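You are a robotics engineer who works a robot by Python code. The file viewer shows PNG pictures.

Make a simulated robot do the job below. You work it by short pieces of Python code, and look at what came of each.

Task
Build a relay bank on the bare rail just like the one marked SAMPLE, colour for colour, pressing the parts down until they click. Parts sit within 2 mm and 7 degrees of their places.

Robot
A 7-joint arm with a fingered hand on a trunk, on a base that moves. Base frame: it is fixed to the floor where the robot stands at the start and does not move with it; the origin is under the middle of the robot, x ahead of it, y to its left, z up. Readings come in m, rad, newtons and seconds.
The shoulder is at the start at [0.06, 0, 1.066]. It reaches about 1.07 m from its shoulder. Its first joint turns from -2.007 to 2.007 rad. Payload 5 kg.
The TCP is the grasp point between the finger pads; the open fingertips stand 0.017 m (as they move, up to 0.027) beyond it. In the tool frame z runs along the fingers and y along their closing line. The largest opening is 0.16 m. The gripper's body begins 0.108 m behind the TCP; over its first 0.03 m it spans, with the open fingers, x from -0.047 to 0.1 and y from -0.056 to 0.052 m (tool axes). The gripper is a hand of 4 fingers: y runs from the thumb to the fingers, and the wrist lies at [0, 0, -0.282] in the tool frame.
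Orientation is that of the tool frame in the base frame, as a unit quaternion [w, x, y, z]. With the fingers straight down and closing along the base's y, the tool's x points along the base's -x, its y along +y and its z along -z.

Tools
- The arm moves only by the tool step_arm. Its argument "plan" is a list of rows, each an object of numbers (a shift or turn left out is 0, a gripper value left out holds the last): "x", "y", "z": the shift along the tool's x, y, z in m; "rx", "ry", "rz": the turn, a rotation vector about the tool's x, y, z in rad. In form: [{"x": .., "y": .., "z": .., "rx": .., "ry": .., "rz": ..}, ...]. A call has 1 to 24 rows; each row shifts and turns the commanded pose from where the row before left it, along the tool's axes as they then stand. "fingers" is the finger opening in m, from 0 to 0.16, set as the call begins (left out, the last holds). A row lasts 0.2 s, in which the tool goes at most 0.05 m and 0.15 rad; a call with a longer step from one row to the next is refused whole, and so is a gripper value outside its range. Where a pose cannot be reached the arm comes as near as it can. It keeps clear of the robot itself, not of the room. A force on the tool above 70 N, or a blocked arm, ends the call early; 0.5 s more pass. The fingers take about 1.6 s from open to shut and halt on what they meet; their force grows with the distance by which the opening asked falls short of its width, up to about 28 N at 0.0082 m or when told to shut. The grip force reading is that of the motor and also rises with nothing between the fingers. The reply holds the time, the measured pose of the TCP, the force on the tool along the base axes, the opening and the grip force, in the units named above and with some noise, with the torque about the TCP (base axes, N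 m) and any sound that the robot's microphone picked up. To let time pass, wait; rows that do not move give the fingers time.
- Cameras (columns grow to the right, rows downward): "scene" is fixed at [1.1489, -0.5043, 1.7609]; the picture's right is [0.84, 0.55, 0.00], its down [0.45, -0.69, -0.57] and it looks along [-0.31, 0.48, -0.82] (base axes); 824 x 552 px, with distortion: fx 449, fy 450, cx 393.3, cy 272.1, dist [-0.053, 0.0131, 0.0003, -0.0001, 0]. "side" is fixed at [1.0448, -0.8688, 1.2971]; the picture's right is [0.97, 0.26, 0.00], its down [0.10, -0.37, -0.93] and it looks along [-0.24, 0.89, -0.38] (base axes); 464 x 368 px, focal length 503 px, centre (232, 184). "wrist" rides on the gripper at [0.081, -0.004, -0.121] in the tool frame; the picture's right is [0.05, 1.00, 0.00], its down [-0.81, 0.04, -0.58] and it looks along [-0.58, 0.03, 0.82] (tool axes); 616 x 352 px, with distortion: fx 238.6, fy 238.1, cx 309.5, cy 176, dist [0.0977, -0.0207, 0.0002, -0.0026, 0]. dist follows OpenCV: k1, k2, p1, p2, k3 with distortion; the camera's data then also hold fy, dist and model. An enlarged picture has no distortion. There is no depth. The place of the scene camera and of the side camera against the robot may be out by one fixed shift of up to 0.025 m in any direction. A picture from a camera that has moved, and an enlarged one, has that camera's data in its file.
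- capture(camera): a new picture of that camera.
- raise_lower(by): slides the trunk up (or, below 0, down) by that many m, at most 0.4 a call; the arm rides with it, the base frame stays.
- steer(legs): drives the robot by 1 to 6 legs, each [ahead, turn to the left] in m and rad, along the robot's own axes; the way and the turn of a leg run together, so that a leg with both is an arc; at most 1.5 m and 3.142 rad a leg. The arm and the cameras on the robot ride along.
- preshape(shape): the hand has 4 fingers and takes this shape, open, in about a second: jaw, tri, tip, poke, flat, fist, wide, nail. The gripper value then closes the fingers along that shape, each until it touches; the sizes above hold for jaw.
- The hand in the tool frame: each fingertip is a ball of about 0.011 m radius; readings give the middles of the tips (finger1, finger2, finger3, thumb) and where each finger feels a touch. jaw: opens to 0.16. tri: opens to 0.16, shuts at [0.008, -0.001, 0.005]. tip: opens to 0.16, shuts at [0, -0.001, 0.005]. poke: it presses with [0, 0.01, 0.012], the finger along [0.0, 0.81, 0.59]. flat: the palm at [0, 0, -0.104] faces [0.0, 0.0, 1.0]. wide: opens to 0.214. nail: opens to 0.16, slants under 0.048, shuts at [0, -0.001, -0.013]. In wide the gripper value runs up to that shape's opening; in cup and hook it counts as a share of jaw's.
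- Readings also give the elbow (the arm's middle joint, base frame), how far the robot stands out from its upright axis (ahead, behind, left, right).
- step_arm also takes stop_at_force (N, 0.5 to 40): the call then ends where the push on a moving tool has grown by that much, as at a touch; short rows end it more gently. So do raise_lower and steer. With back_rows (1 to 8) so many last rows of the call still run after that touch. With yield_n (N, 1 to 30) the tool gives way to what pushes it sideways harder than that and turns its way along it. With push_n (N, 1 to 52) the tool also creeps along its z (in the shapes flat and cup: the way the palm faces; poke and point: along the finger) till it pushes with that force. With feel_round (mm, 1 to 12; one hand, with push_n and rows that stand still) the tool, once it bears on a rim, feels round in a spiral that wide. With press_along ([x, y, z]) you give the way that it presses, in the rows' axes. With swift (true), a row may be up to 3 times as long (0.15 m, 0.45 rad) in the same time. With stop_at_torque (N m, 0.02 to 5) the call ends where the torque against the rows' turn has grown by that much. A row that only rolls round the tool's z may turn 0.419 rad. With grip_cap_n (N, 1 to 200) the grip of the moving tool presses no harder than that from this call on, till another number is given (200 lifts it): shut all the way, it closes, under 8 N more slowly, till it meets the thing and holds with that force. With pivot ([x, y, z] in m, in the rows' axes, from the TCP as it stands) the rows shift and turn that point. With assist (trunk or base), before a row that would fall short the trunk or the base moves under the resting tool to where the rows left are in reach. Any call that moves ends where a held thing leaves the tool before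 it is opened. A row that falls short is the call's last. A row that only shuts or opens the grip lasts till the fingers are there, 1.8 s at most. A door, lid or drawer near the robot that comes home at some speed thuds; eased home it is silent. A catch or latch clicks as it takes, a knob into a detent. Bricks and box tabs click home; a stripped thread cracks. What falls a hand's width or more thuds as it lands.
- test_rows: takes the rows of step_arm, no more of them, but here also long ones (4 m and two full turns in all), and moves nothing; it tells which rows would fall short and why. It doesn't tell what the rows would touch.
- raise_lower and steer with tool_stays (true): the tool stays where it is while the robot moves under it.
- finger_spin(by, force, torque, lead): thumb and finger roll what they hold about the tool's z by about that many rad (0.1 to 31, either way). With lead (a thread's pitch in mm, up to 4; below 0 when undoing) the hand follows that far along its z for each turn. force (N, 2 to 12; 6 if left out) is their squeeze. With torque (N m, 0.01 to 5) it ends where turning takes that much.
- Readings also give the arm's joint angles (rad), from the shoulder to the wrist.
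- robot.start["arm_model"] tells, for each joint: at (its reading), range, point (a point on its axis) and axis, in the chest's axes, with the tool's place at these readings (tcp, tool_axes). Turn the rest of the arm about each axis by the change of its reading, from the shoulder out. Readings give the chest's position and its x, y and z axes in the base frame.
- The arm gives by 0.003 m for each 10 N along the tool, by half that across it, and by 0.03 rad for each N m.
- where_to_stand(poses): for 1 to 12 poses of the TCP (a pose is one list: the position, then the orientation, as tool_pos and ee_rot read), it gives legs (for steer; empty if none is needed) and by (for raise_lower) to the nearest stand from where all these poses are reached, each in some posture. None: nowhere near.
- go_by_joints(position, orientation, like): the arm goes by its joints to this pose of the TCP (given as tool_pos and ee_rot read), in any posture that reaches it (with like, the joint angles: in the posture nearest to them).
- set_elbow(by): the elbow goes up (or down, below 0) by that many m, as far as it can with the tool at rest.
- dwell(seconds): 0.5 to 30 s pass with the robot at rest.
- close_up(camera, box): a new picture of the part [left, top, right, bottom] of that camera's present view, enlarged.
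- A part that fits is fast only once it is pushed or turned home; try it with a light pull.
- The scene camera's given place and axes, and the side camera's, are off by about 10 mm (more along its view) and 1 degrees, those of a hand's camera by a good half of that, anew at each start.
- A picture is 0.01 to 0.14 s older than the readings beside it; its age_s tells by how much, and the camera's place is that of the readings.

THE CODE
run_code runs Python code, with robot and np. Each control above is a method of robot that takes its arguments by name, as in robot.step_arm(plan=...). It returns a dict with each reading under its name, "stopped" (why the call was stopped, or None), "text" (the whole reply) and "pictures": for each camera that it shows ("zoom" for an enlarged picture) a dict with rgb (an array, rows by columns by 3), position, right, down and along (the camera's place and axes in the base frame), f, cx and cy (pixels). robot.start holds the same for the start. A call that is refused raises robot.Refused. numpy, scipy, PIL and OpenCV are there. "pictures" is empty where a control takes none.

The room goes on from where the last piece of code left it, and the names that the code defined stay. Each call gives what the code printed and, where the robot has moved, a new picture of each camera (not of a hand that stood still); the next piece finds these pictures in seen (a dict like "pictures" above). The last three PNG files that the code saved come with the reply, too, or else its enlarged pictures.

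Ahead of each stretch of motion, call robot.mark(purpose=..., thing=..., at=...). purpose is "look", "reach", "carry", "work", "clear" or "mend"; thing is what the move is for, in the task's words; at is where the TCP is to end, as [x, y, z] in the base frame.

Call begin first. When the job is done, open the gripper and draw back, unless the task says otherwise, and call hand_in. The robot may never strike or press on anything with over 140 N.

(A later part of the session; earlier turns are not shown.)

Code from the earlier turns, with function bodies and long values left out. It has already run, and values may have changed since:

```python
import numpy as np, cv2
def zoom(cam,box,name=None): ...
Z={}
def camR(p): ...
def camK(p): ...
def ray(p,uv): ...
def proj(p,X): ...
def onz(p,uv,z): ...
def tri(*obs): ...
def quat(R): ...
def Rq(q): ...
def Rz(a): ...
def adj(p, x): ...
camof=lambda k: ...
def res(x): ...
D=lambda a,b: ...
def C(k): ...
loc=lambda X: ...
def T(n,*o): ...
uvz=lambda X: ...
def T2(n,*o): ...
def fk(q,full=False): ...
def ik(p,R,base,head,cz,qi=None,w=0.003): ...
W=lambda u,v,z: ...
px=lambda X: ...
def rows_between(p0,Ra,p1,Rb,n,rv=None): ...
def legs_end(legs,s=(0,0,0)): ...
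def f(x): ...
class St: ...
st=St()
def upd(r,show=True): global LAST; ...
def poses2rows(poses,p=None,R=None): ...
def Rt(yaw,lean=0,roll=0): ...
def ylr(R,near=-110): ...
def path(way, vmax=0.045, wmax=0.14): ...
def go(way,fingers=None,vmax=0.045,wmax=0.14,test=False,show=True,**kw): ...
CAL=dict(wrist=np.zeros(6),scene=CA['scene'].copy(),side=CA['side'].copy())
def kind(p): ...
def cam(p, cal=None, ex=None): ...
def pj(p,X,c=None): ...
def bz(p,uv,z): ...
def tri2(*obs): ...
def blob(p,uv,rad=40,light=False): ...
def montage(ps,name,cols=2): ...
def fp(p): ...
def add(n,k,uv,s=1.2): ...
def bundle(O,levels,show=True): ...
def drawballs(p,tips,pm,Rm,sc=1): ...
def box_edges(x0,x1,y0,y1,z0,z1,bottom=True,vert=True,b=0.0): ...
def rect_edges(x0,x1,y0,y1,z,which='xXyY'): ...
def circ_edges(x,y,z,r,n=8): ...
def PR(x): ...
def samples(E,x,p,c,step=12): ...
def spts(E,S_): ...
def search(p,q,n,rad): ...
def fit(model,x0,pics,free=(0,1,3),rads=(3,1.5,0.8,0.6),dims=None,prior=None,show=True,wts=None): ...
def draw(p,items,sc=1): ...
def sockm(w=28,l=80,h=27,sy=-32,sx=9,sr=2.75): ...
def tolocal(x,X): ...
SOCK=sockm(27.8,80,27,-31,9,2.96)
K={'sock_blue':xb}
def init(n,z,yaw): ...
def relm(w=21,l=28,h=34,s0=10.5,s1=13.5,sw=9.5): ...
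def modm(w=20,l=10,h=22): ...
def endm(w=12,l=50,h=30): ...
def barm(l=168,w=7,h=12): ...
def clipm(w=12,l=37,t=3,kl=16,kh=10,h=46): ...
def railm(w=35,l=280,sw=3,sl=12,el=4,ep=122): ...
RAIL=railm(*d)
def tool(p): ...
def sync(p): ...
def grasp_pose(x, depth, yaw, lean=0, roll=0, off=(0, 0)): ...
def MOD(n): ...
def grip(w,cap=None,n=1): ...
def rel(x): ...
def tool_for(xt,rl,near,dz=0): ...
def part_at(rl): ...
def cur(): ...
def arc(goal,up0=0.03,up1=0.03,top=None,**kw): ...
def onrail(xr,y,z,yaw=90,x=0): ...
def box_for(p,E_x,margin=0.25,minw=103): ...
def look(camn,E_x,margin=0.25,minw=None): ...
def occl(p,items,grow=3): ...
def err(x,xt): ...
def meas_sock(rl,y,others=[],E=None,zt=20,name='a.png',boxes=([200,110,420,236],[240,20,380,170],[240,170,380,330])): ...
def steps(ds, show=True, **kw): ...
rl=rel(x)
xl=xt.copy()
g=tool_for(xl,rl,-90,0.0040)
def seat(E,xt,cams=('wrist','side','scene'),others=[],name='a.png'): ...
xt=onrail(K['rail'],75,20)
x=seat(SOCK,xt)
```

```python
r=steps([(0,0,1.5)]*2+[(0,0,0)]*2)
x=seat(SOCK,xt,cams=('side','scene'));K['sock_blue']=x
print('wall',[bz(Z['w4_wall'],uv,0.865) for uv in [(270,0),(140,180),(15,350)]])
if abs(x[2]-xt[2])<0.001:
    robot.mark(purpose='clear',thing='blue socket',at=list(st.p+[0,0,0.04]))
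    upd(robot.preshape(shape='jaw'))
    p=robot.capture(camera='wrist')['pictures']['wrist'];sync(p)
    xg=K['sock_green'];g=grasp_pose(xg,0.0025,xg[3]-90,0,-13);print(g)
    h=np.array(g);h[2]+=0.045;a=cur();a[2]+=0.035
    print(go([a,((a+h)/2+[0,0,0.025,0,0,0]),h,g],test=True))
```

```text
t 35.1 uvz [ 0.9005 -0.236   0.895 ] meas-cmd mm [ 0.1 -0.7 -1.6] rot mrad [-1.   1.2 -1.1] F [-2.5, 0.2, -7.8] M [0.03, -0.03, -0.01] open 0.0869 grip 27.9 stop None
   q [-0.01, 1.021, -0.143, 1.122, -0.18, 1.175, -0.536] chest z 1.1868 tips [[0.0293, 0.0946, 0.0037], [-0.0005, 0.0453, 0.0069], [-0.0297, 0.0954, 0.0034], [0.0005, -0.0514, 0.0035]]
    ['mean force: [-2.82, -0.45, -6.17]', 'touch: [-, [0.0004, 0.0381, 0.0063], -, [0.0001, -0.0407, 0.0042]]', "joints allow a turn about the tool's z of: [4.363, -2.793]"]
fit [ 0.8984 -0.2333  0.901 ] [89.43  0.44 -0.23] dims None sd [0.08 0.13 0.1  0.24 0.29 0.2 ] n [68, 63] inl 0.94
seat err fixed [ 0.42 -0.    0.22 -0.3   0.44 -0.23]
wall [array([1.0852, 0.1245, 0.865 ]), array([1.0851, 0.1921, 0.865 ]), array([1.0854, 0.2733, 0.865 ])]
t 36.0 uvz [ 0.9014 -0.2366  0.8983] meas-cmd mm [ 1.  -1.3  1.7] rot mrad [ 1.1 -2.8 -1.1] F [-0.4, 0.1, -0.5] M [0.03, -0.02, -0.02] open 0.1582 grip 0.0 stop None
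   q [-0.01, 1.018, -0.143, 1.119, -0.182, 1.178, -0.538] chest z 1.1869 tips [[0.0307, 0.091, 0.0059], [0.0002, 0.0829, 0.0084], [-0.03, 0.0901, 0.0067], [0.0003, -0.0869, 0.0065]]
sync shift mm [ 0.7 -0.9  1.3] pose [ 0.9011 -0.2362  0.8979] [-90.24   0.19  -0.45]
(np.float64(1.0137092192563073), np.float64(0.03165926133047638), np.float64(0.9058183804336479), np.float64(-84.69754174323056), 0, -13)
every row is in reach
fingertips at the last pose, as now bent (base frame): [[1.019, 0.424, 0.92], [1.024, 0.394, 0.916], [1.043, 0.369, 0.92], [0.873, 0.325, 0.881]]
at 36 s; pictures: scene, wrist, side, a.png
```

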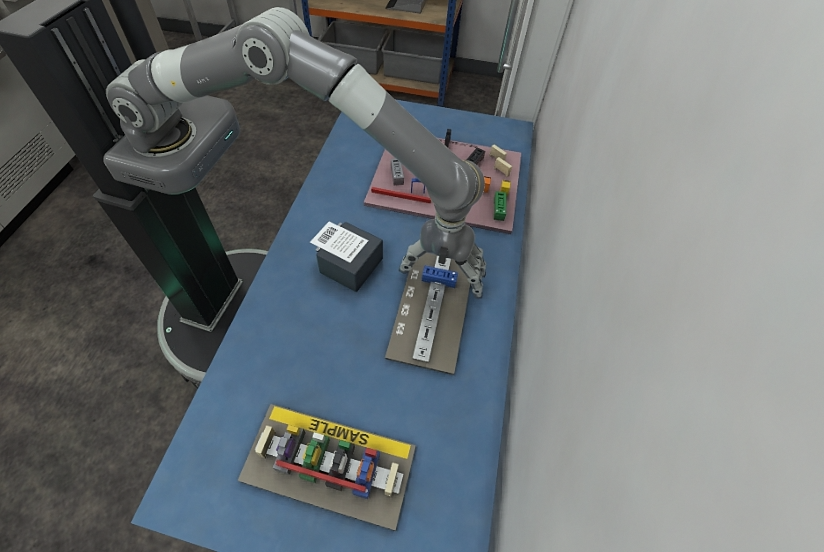

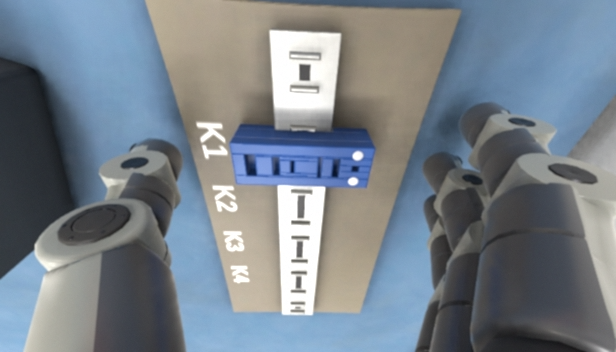

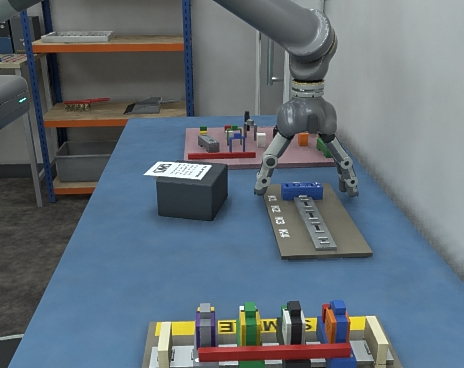

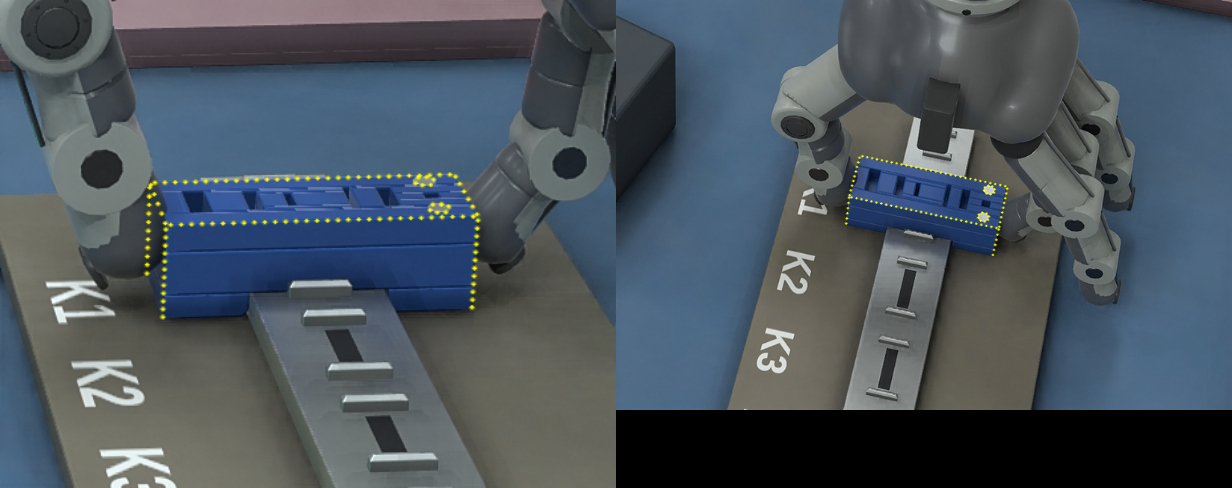

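```python
robot.mark(purpose='reach',thing='green socket',at=list(W(*g[:3])))
h=np.array(g);h[2]+=0.04
r=arc(h,0.04,0.0,top=0.975,fingers=0.046)
def see(n,cams=('wrist',),free=(0,1,2,3),name='a.png',margin=0.6,x0=None,rads=(4,2,1,0.6)):
    E=MOD(n);x0=K[n] if x0 is None else x0;ps=[look(c,[(E,x0)],margin) for c in cams]
    if cams[0]=='wrist': sync(ps[0])
    x=fit(E,x0,ps[:1],free=free,rads=rads);print(n,'moved',err(x,x0))
    montage([draw(q,[(E,x)]) for q in ps],name);return x
x=see('sock_green',('wrist','side','scene'))
```

```text
t 38.3 uvz [1.0157 0.031  0.9454] meas-cmd mm [ 2.  -0.7 -0.4] rot mrad [-4.4  4.3 -4.5] F [1.4, 1.1, -0.2] M [0.0, 0.01, -0.01] open 0.0484 grip 11.6 stop None
   q [-0.332, 1.227, -0.14, 0.6, -0.248, 1.297, -0.272] chest z 1.1869 tips [[0.0299, 0.0322, 0.006], [0.0006, 0.0316, 0.0056], [-0.0299, 0.0317, 0.0057], [0.0008, -0.0388, 0.0047]]
    ["joints allow a turn about the tool's z of: [3.491, -2.793]"]
sync shift mm [ 1.1  0.1 -1. ] pose [1.0148 0.0318 0.9448] [-84.88   0.06 -12.66]
fit [1.0136 0.0298 0.9029] [5.18 0.   0.  ] dims None sd [0.15 0.28 0.44 0.15] n [63] inl 0.98
sock_green moved [-0.04 -1.85 -0.26 -0.13  0.    0.  ]
at 38 s; pictures: scene, wrist, side, a.png
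```

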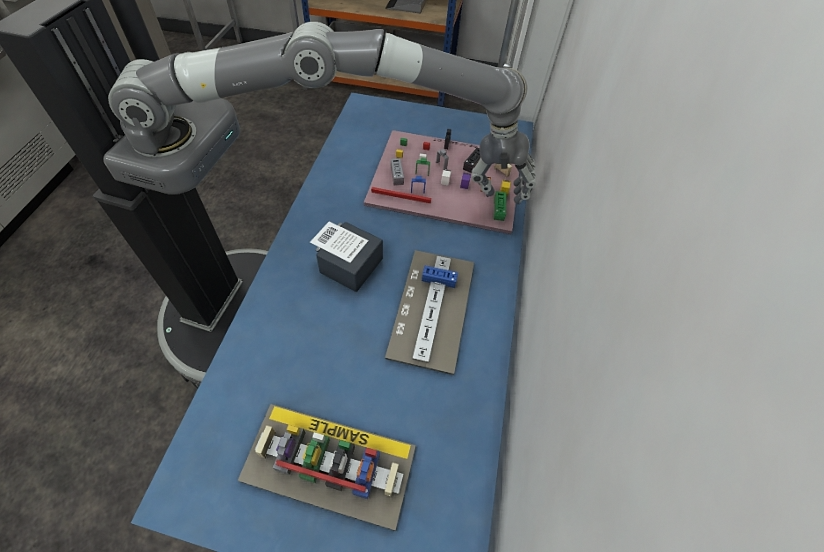

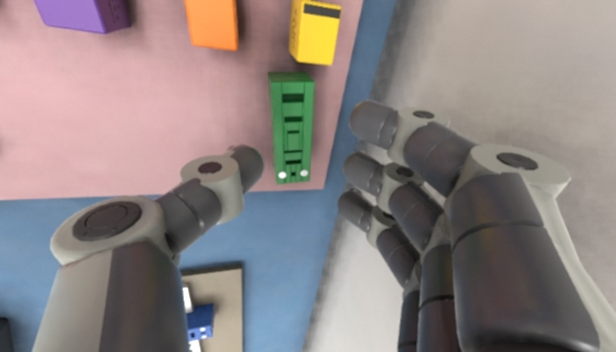

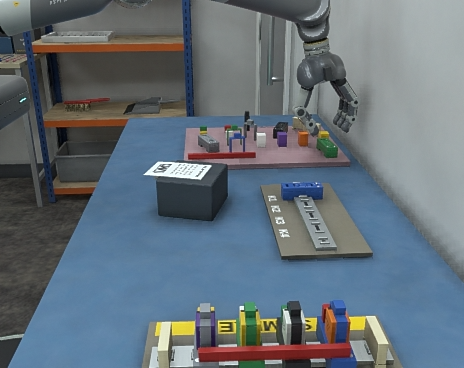

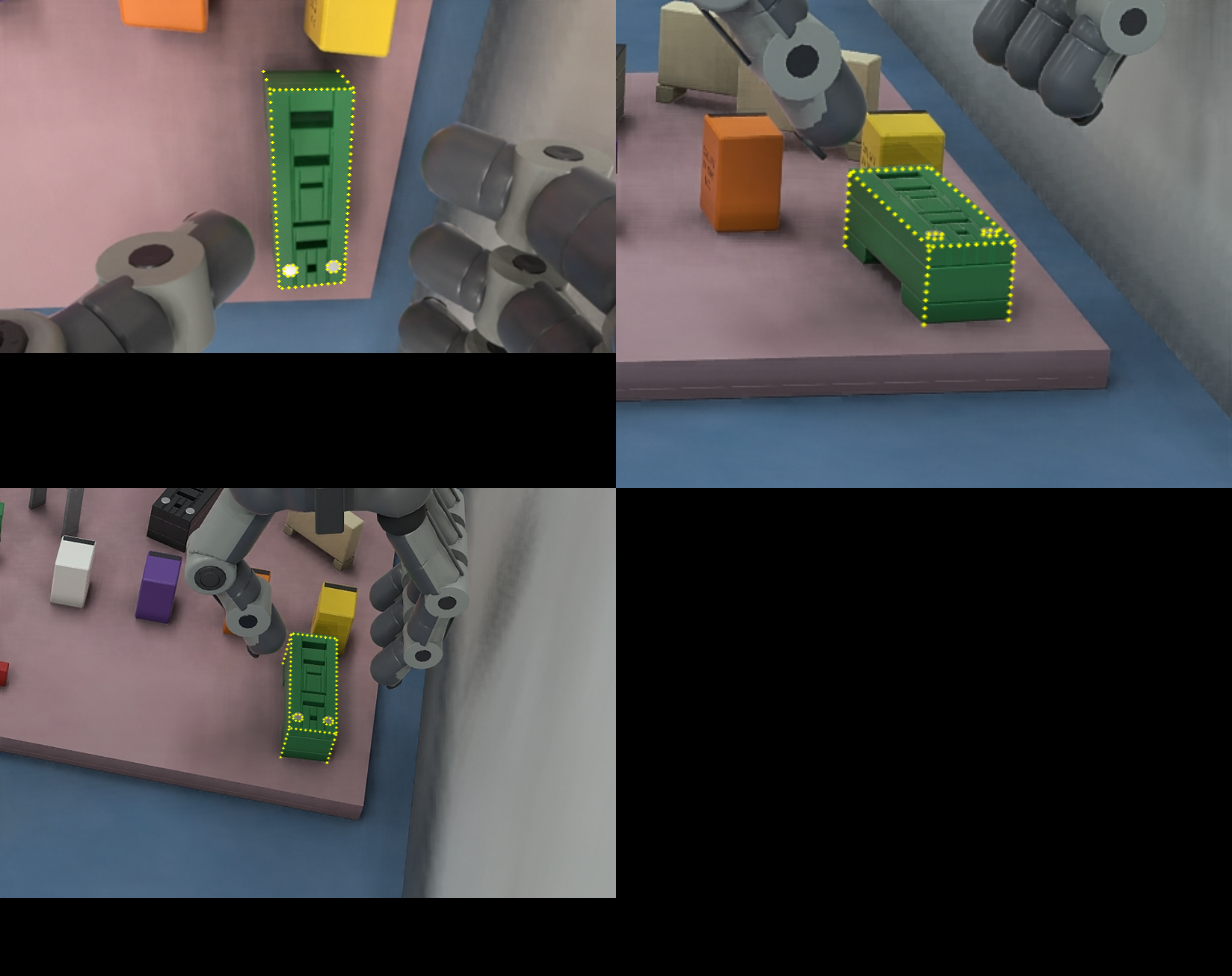

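```python
xg=x
a=zoom('side',[285,55,385,150]);b=zoom('scene',[465,140,560,225])
def cross(p,X,im,col=(255,255,0)):
    q=pj(p,X)
    for t in q: cv2.circle(im,(int(t[0]),int(t[1])),1,col,-1)
ia=a['rgb'].copy();ib=b['rgb'].copy()
for vv in (0.0,):
    Xw=np.array([[1.085,vv,z] for z in np.linspace(0.865,1.05,40)]);cross(a,Xw,ia);cross(b,Xw,ib)
r=robot.dwell(seconds=0.5);upd(r)
montage([ia,ib],'a.png')
```

```text
t 38.8 uvz [1.0152 0.0318 0.9449] meas-cmd mm [0.4 0.  0.1] rot mrad [ 3.4 -1.3  0.7] F [-0.5, -1.0, 0.7] M [0.01, 0.03, 0.04] open 0.0447 grip 0.1 stop None
   q [-0.332, 1.223, -0.138, 0.607, -0.244, 1.288, -0.271] chest z 1.1869 tips [[0.03, 0.0331, 0.0063], [0.0, 0.0335, 0.0061], [-0.03, 0.033, 0.0062], [0.0, -0.0333, 0.0038]]
    ['mean force: [-0.09, -0.16, -0.41]']
at 39 s; pictures: scene, wrist, side, a.png
```

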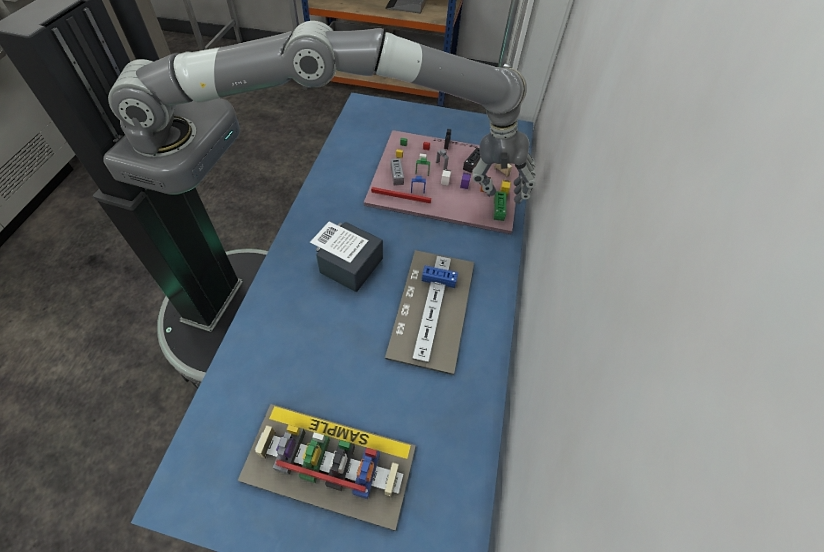

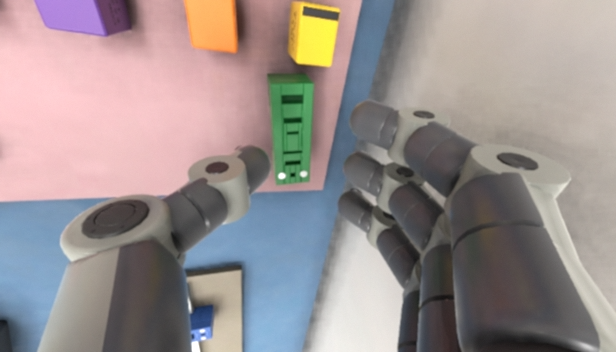

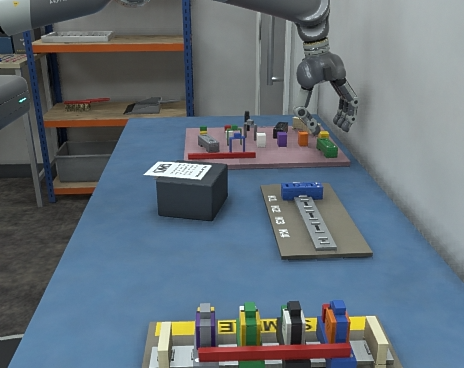

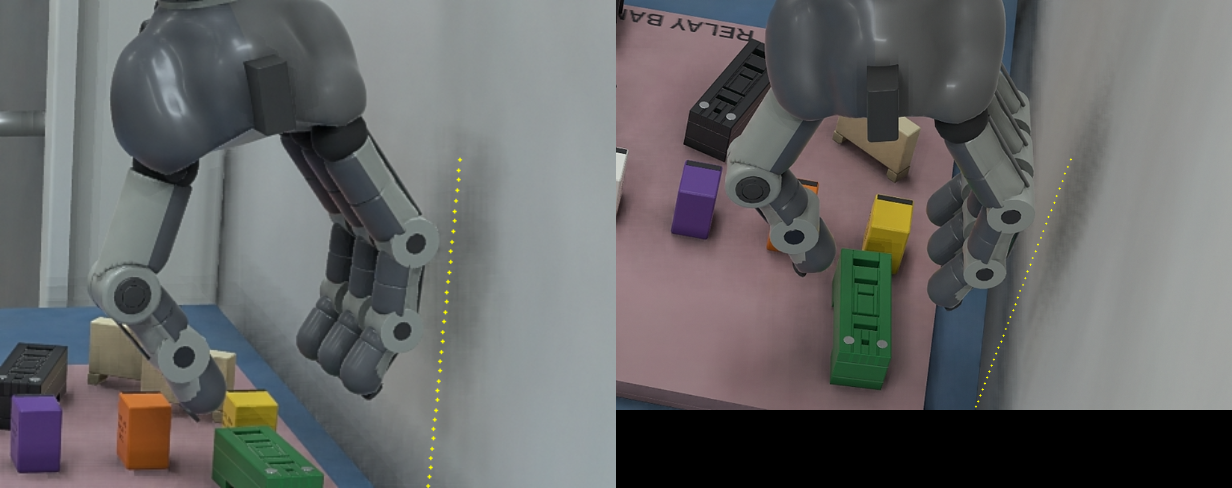

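```python
xg=see('sock_green',x0=xg)
g=grasp_pose(xg,0.001,xg[3]-90,0,-12.5)
r=go([g],vmax=0.012,stop_at_force=5)
xg=see('sock_green',('wrist','side','scene'),x0=xg)
print(np.round(np.array(grasp_pose(xg,0.001,xg[3]-90,0,-12.5))-cur(),4))
```

```text
sync shift mm [-0.5  1.4  1.5] pose [1.0143 0.0332 0.9463] [-84.88  -0.09 -12.81]
fit [1.0129 0.0302 0.9039] [5.15 0.   0.  ] dims None sd [0.15 0.28 0.45 0.15] n [62] inl 1.0
sock_green moved [-0.7   0.43  0.95 -0.03  0.    0.  ]
t 40.9 uvz [1.0138 0.0293 0.9077] meas-cmd mm [ 0.8 -0.9 -0.3] rot mrad [ 3.5 -4.3  0.2] F [-0.2, -0.3, 1.1] M [-0.03, -0.02, -0.03] open 0.0458 grip 0.1 stop None
   q [-0.328, 1.25, -0.126, 0.651, -0.223, 1.201, -0.243] chest z 1.1869 tips [[0.03, 0.0331, 0.0063], [0.0, 0.0335, 0.0061], [-0.03, 0.033, 0.0062], [0.0, -0.0353, 0.0049]]
    ["joints allow a turn about the tool's z of: [3.491, -2.967]"]
sync shift mm [ 1.  -0.6 -1.3] pose [1.014  0.0296 0.9067] [-84.87  -0.07 -12.73]
fit [1.0151 0.0295 0.9017] [5.18 0.   0.  ] dims None sd [0.15 0.25 0.34 0.15] n [66] inl 0.97
sock_green moved [ 2.16 -0.78 -2.18  0.03  0.    0.  ]
[ 0.0012 -0.0001 -0.0008  0.0502  0.0679  0.2255]
at 41 s; pictures: scene, wrist, side, a.png
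```

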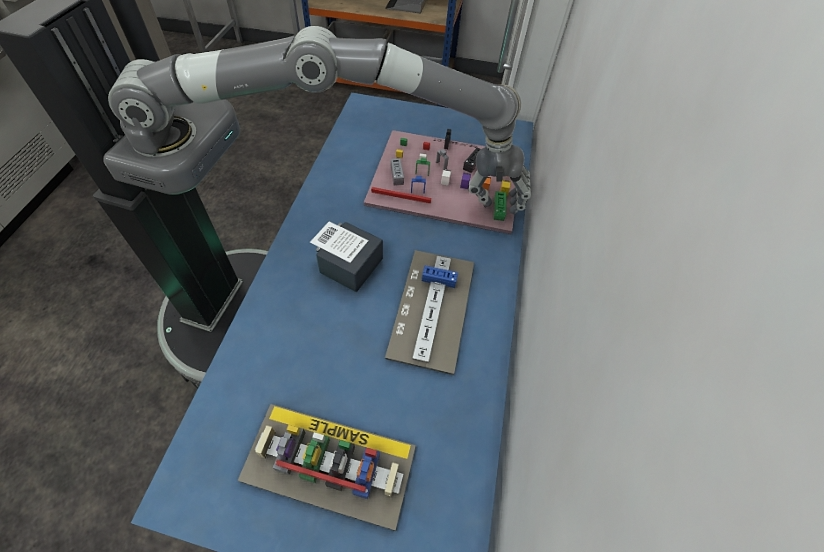

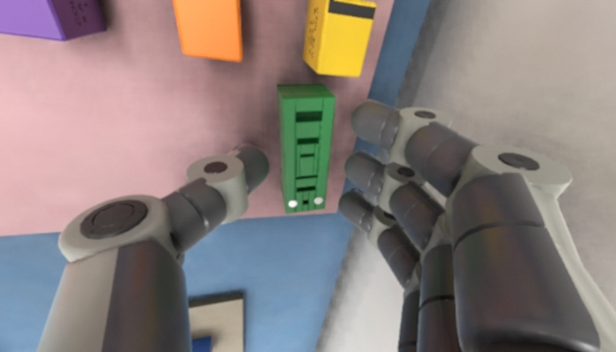

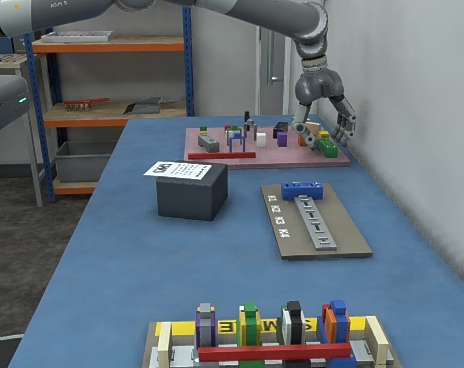

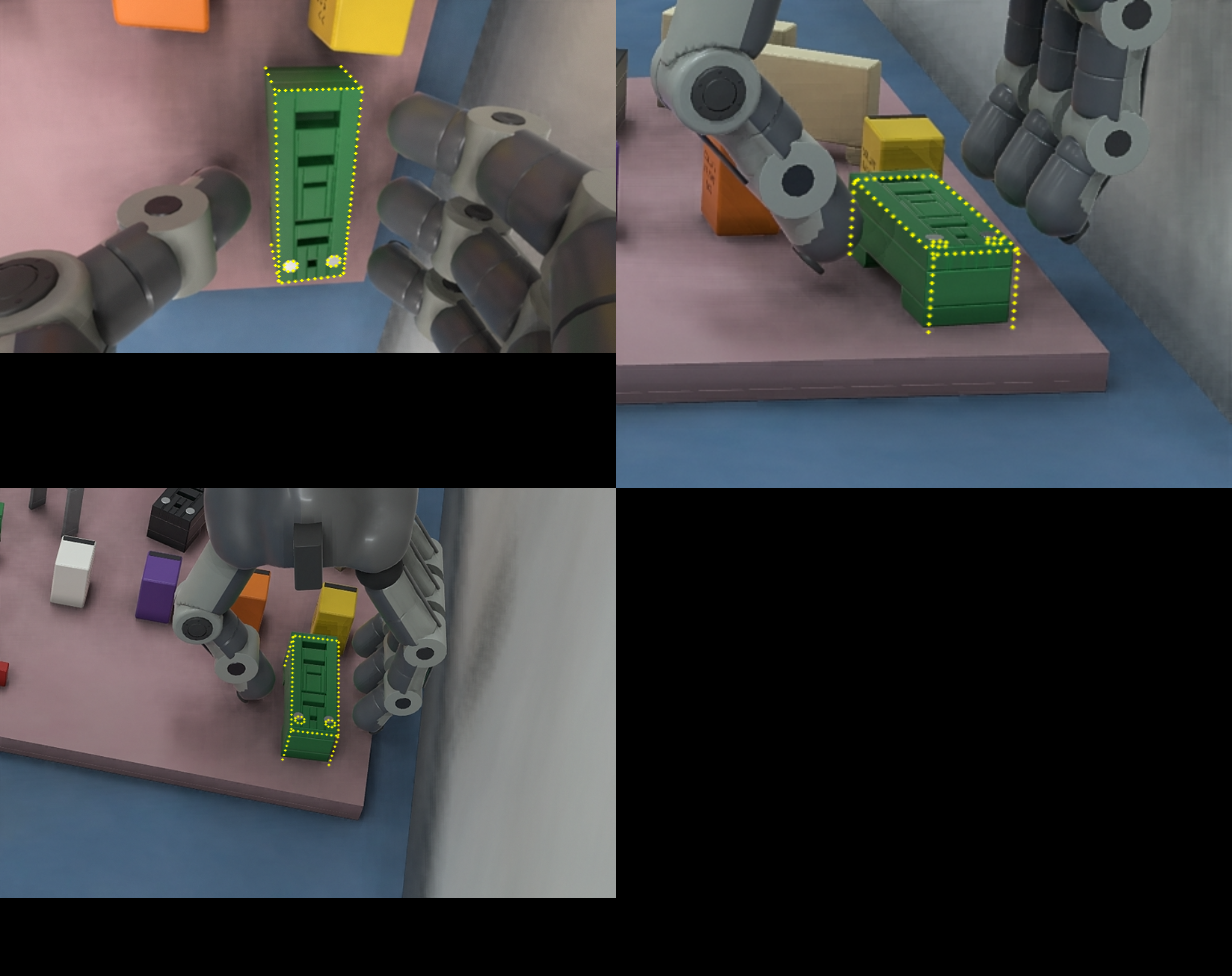

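```python
r=steps([(1.0,0,-1.5)],show=False)
r=grip(0.015,cap=20)
xg=see('sock_green',('wrist','side','scene'),x0=xg,free=(0,1,2,3,4,5));rl=rel(xg);print(rl)
```

```text
t 42.8 uvz [1.0142 0.0289 0.905 ] meas-cmd mm [-0.8 -0.7 -0.2] rot mrad [ 0.8 -1.2  0.5] F [0.8, 0.4, 0.0] M [0.02, 0.01, -0.02] open 0.0259 grip 19.9 stop None
   q [-0.326, 1.258, -0.126, 0.639, -0.223, 1.206, -0.244] chest z 1.1869 tips [[0.0292, 0.0218, 0.0053], [-0.0001, 0.0224, 0.006], [-0.0297, 0.0226, 0.0054], [-0.0006, -0.0239, 0.0027]]
    ['mean force: [-0.11, 0.01, 0.32]', 'touch: [[0.0297, 0.0143, 0.0083], [-0.0003, 0.0138, 0.0089], [-0.0304, 0.0146, 0.0087], [0.0002, -0.0136, 0.0059]]', "joints allow a turn about the tool's z of: [3.491, -2.793]"]
sync shift mm [-0.6  1.   1.1] pose [1.0144 0.0306 0.9063] [-84.87  -0.15 -12.86]
fit [1.015  0.0311 0.9042] [5.41 0.69 2.45] dims None sd [0.22 0.31 0.63 0.23 0.54 0.59] n [63] inl 0.94
sock_green moved [-0.1   1.69  2.51  0.23  0.69  2.45]
(array([0.0004, 0.0001, 0.0022]), array([[ 0.0052,  0.9999, -0.0131],
       [ 0.9649, -0.0016,  0.2627],
       [ 0.2627, -0.014 , -0.9648]]))
at 43 s; pictures: scene, wrist, side, a.png
```

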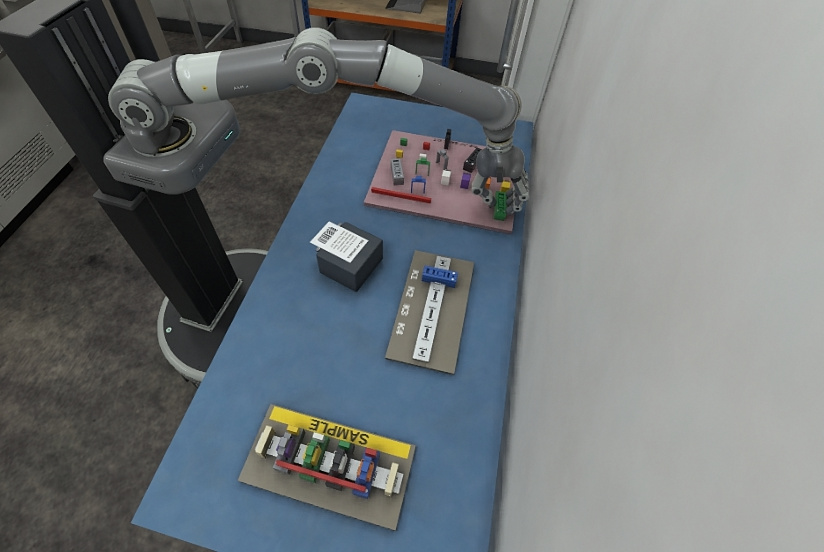

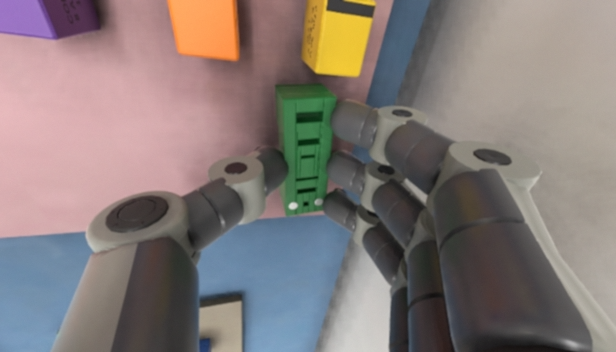

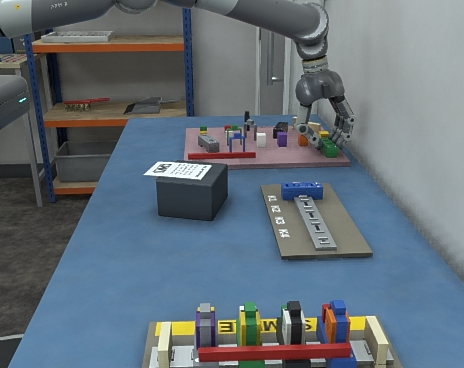

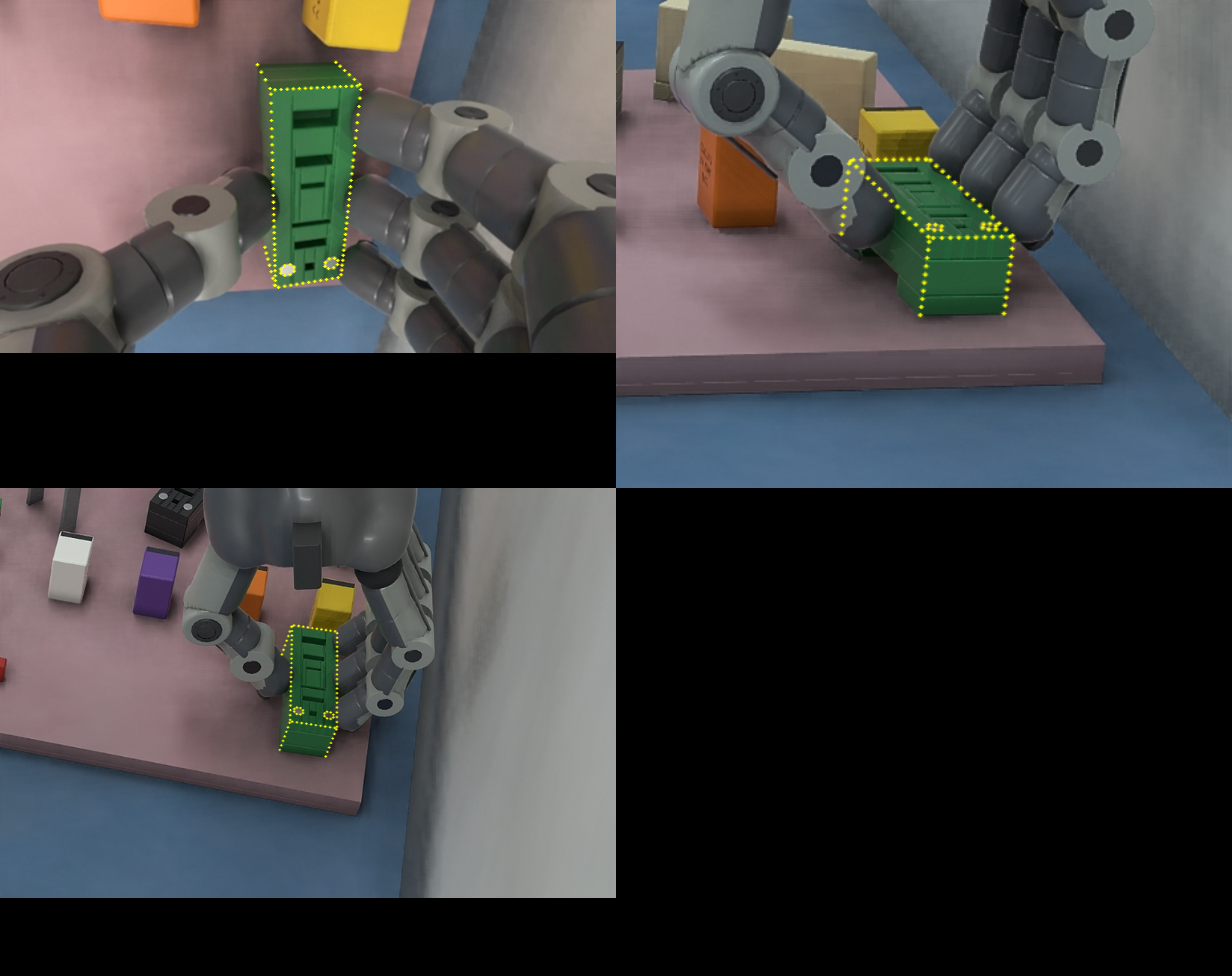

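```python
xt=onrail(K['rail'],-25,20.2)
g=tool_for(xt,rl,0,0.014);print(g)
robot.mark(purpose='carry',thing='green socket',at=list(W(*tool_for(xt,rl,0)[:3])))
r=arc(g,0.04,0.03)
def meas(n,rl,xt,others=[],cams=('side','scene'),name='a.png',x0=None,refs=(('rail',),),wfree=(0,1,2,3,4,5)):
    E=MOD(n);f0=robot.capture(camera='wrist')['pictures']['wrist'];sync(f0);x0=part_at(rl) if x0 is None else x0
    p=zoom('wrist',box_for(f0,[(E,x0)],0.35))
    x=fit(E,x0,[p],free=wfree);print('in hand shift mm',np.round((rel(x)[0]-rl[0])*1000,2),'err wrist(raw)',err(x,xt))
    ps=[look(c,[(E,x)],0.5) for c in cams]
    x2=fit(E,x,ps,free=(0,1,2,3,4,5),rads=(3,1.5,0.8,0.6),prior={3:(x[3],0.3),4:(x[4],0.7),5:(x[5],0.7)});print('err fixed',err(x2,xt))
    montage([draw(p,[(E,x)]),draw(zoom('wrist',[160,60,460,290]),[(E,x),(RAIL,K['rail'])])]+[draw(q,[(E,x2)]) for q in ps],name)
    return x,x2
x,x2=meas('sock_green',rl,xt)
```

```text
[  0.898   -0.334    0.9171  -0.5683   0.7503 -15.2334]
t 43.7 uvz [1.0108 0.021  0.9445] meas-cmd mm [112.8 355.   27.4] rot mrad [  -39.     26.9 -1423.5] F [-0.5, 0.3, -0.9] M [-0.1, -0.07, -0.03] open 0.0118 grip 19.1 stop stopped in row 3: the held thing left the tool; the commanded pose is now the measured one
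   q [-0.311, 1.176, -0.117, 0.696, -0.234, 1.234, -0.325] chest z 1.1854 tips [[0.0295, 0.0129, 0.0052], [0.0003, 0.0125, 0.0051], [-0.0299, 0.0124, 0.0041], [-0.0007, -0.0097, -0.0005]]
    ["joints allow a turn about the tool's z of: [3.665, -2.793]", 'stopped in row 3: the held thing left the tool; the commanded pose is now the measured one']
sync shift mm [ 0.7  0.2 -0.5] pose [1.0115 0.0212 0.944 ] [-82.09   0.24 -12.66]
fit [1.0108 0.019  0.9352] [  6.62  -0.03 -12.55] dims None sd [0.31 0.53 1.14 0.34 1.33 1.6 ] n [19] inl 0.95
in hand shift mm [-2.49 -2.95  6.18] err wrist(raw) [113.3  352.35  34.19 -83.11  -0.03 -12.55]
fit [1.0103 0.0185 0.9341] [  6.29   0.36 -12.69] dims None sd [0.15 0.48 0.24 0.25 0.25 0.51] n [29, 30] inl 0.74
err fixed [112.78 351.81  33.09 -83.44   0.36 -12.69]
at 44 s; pictures: scene, wrist, side, a.png
```

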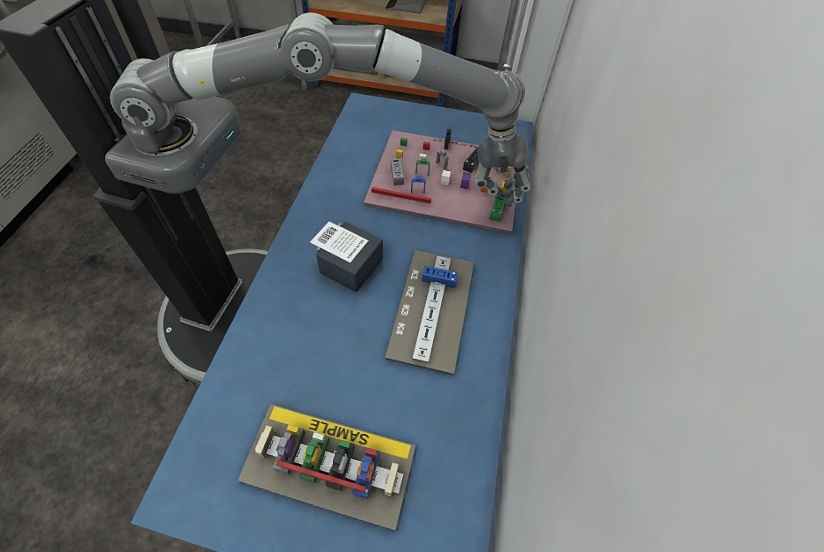

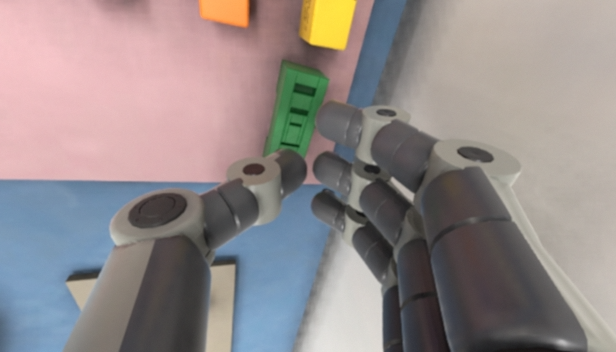

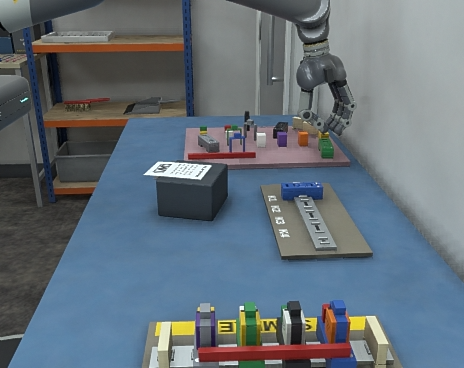

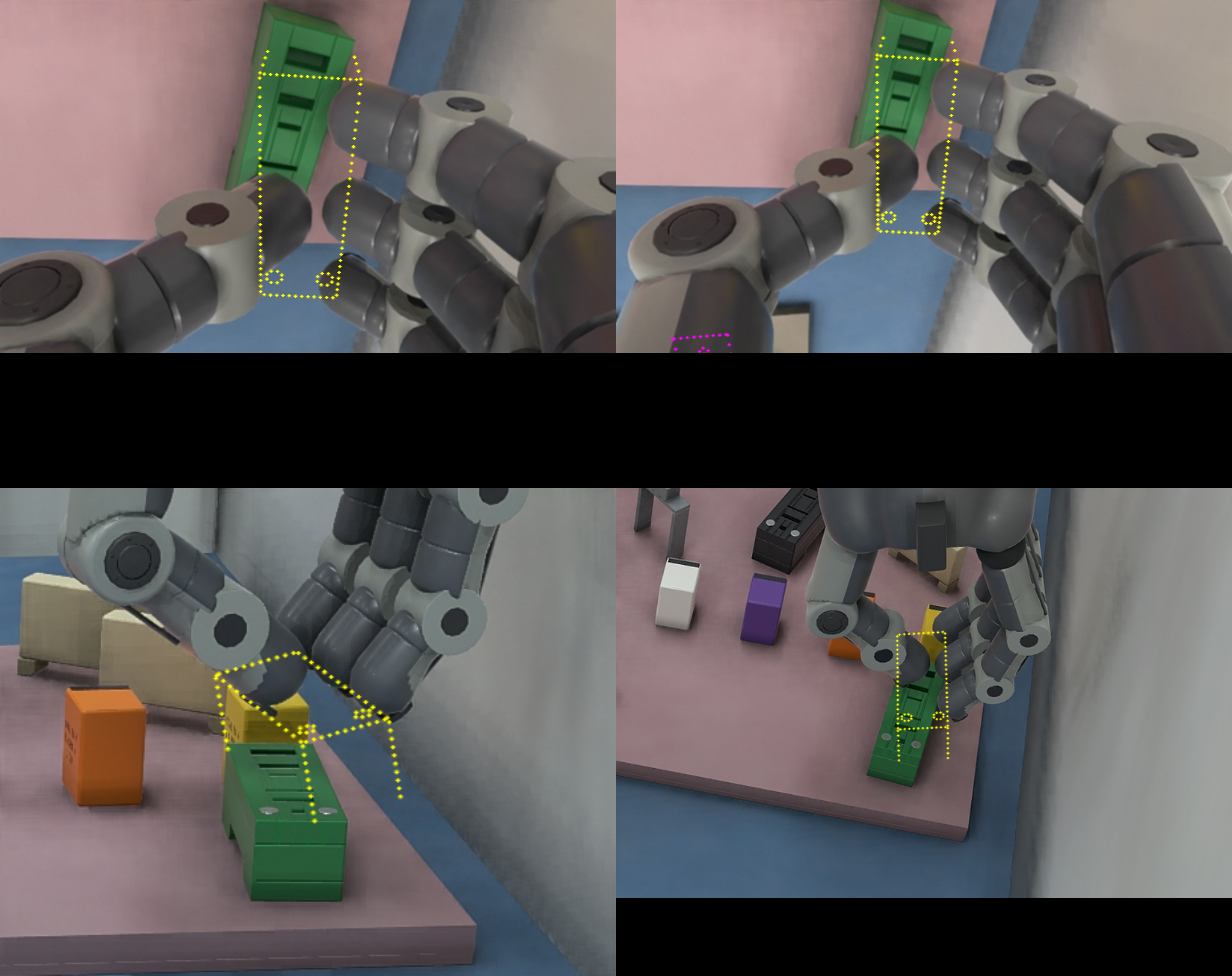

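```python
b=zoom('scene',[455,170,545,235]);c=zoom('side',[285,115,365,175]);a=zoom('wrist',[220,0,400,190])
montage([a['rgb'],b['rgb'],c['rgb']],'a.png')
best=None
for y0 in (-12,-8,-4):
  for u0 in (1.002,1.007):
    for v0 in (0.020,0.026,0.032):
        x=fit(SOCK,[u0,v0,0.903,y0,0,0],[b,c],free=(0,1,3),show=(True),rads=(4,2,1))
```

```text
fit [1.0027 0.0215 0.903 ] [-8.87  0.    0.  ] dims None sd [0.21 0.22 0.45] n [29, 17] inl 0.76
fit [1.0022 0.0295 0.903 ] [-9.18  0.    0.  ] dims None sd [0.16 0.2  0.33] n [22, 17] inl 0.77
fit [1.0015 0.0297 0.903 ] [-10.51   0.     0.  ] dims None sd [0.16 0.22 0.3 ] n [26, 15] inl 0.8
fit [1.0087 0.0207 0.903 ] [-8.93  0.    0.  ] dims None sd [0.15 0.23 0.34] n [37, 22] inl 0.58
fit [1.0078 0.0273 0.903 ] [-11.34   0.     0.  ] dims None sd [0.14 0.31 0.25] n [25, 17] inl 0.67
fit [1.0078 0.0288 0.903 ] [-11.8   0.    0. ] dims None sd [0.12 0.22 0.2 ] n [26, 18] inl 0.8
fit [1.0016 0.0212 0.903 ] [-6.06  0.    0.  ] dims None sd [0.11 0.21 0.2 ] n [29, 19] inl 0.83
fit [1.0024 0.0236 0.903 ] [-6.96  0.    0.  ] dims None sd [0.14 0.38 0.25] n [26, 17] inl 0.74
fit [1.0028 0.0288 0.903 ] [-7.08  0.    0.  ] dims None sd [0.18 0.3  0.37] n [32, 22] inl 0.69
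fit [1.0093 0.021  0.903 ] [-6.18  0.    0.  ] dims None sd [0.06 0.28 0.11] n [59, 31] inl 0.67
fit [1.0094 0.022  0.903 ] [-6.25  0.    0.  ] dims None sd [0.06 0.21 0.12] n [58, 36] inl 0.6
fit [1.0092 0.0329 0.903 ] [-11.06   0.     0.  ] dims None sd [0.11 0.23 0.21] n [22, 18] inl 0.7
fit [1.0014 0.0212 0.903 ] [-5.83  0.    0.  ] dims None sd [0.1  0.18 0.21] n [26, 21] inl 0.72
fit [1.0027 0.0288 0.903 ] [-4.91  0.    0.  ] dims None sd [0.11 0.19 0.2 ] n [32, 24] inl 0.61
fit [1.0011 0.0288 0.903 ] [-2.69  0.    0.  ] dims None sd [0.11 0.28 0.23] n [28, 24] inl 0.65
fit [1.0094 0.022  0.903 ] [-6.28  0.    0.  ] dims None sd [0.06 0.21 0.12] n [56, 36] inl 0.57
fit [1.0101 0.0277 0.903 ] [-6.37  0.    0.  ] dims None sd [0.05 0.11 0.09] n [62, 46] inl 0.82
fit [1.0065 0.0285 0.903 ] [-0.82  0.    0.  ] dims None sd [0.21 0.18 0.32] n [47, 35] inl 0.65
at 44 s; pictures: a.png
```

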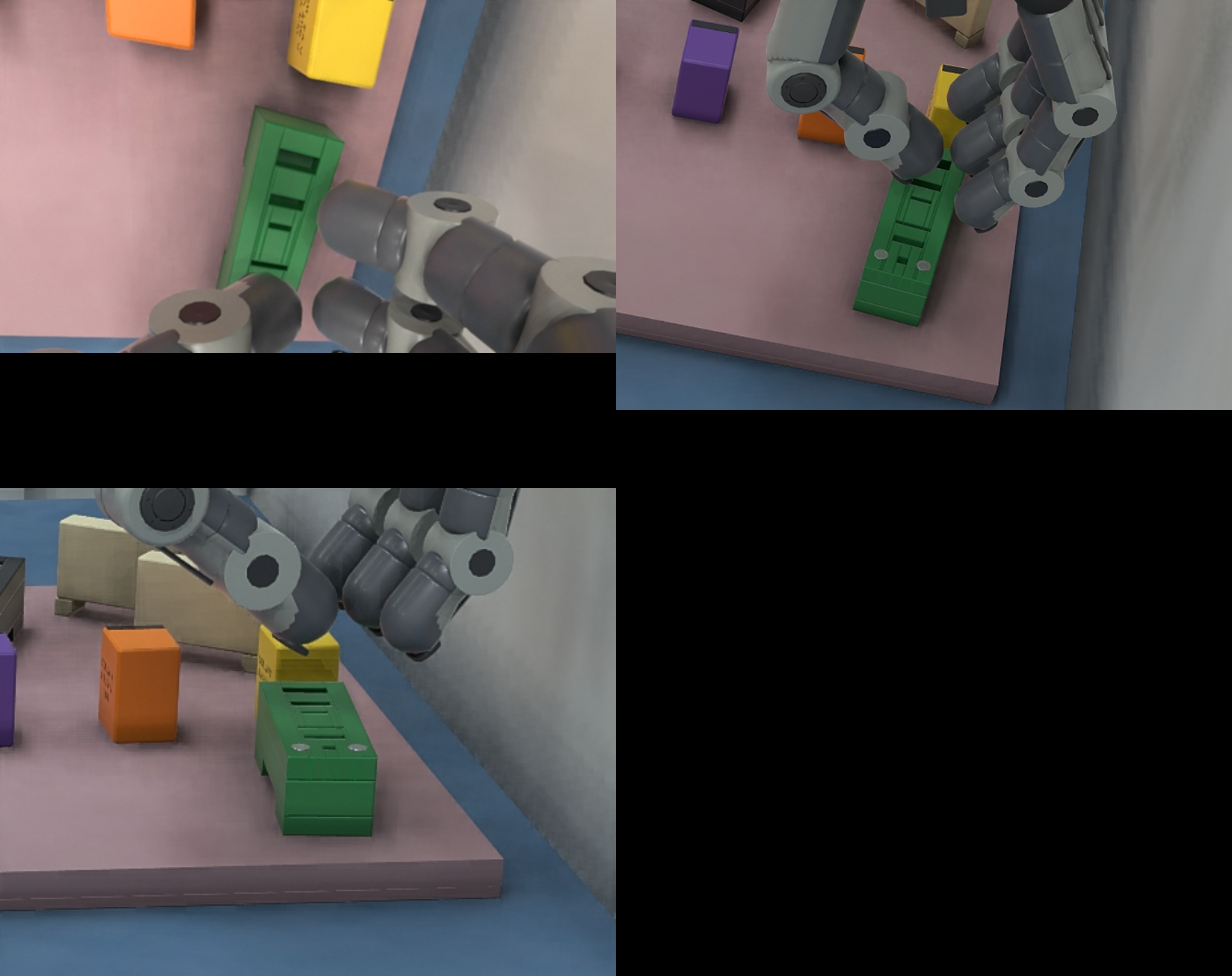

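```python
dz=0.0025
CAL['wrist']=CAL['wrist']+np.r_[0,0,0,dz*np.array([0,-0.578,0.816])]
for k in('scene','side'): CAL[k]=CAL[k]+np.array([0,0,0,0,0,-dz])
for n in K: K[n]=np.array(K[n])-[0,0,dz,0,0,0]
x=fit(SOCK,[1.0101,0.0277,0.9005,-6.4,0,0],[b,c],free=(0,1,2,3),rads=(2,1,0.6));K['sock_green']=x
sync(a);xw=fit(SOCK,x,[a],free=(0,1,3),rads=(3,1.5,0.8))
g=np.array(grasp_pose(x,0.007,x[3]-90,0,-11.5));print(g,cur())
robot.mark(purpose='mend',thing='green socket',at=list(W(*g[:3])))
h=g.copy();h[2]=0.932
r=go([h,g],vmax=0.012,wmax=0.08,stop_at_force=5,fingers=0.046)
xg=see('sock_green',('wrist','side','scene'))
print(np.round(np.array(grasp_pose(xg,0.007,xg[3]-90,0,-11.5))-cur(),4))
```

```text
fit [1.01   0.0269 0.9012] [-6.32  0.    0.  ] dims None sd [0.06 0.21 0.15 0.09] n [60, 46] inl 0.95
sync shift mm [0. 0. 0.] pose [1.0115 0.0212 0.944 ] [-82.09   0.24 -12.66]
fit [1.01   0.0252 0.9012] [-6.06  0.    0.  ] dims None sd [0.1  0.2  0.31] n [35] inl 0.97
[  1.0102   0.0269   0.8993 -96.3216   0.     -11.5   ] [  1.0115   0.0212   0.944  -82.0946   0.2429 -12.6611]
t 46.4 uvz [1.0102 0.0246 0.9001] meas-cmd mm [ 0.  -2.3  0.8] rot mrad [ 4.7 -2.6  4.2] F [-0.1, -0.6, -0.4] M [0.02, 0.01, 0.02] open 0.0455 grip 0.0 stop None
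   q [-0.349, 1.272, -0.18, 0.627, -0.22, 1.237, -0.052] chest z 1.1846 tips [[0.0305, 0.033, 0.0055], [-0.0003, 0.0335, 0.0077], [-0.0299, 0.033, 0.006], [0.0003, -0.0366, 0.0032]]
    ["joints allow a turn about the tool's z of: [3.316, -3.142]"]
sync shift mm [-0.1 -1.8  0.1] pose [1.0101 0.0251 0.8994] [-96.07  -0.29 -11.78]
fit [1.0118 0.0268 0.8991] [-6.41  0.    0.  ] dims None sd [0.11 0.25 0.33 0.16] n [63] inl 1.0
sock_green moved [ 1.82 -0.14 -2.06 -0.09  0.    0.  ]
[ 0.0019  0.0016 -0.0021 -0.3318  0.2936  0.2829]
at 46 s; pictures: scene, wrist, side, a.png
```

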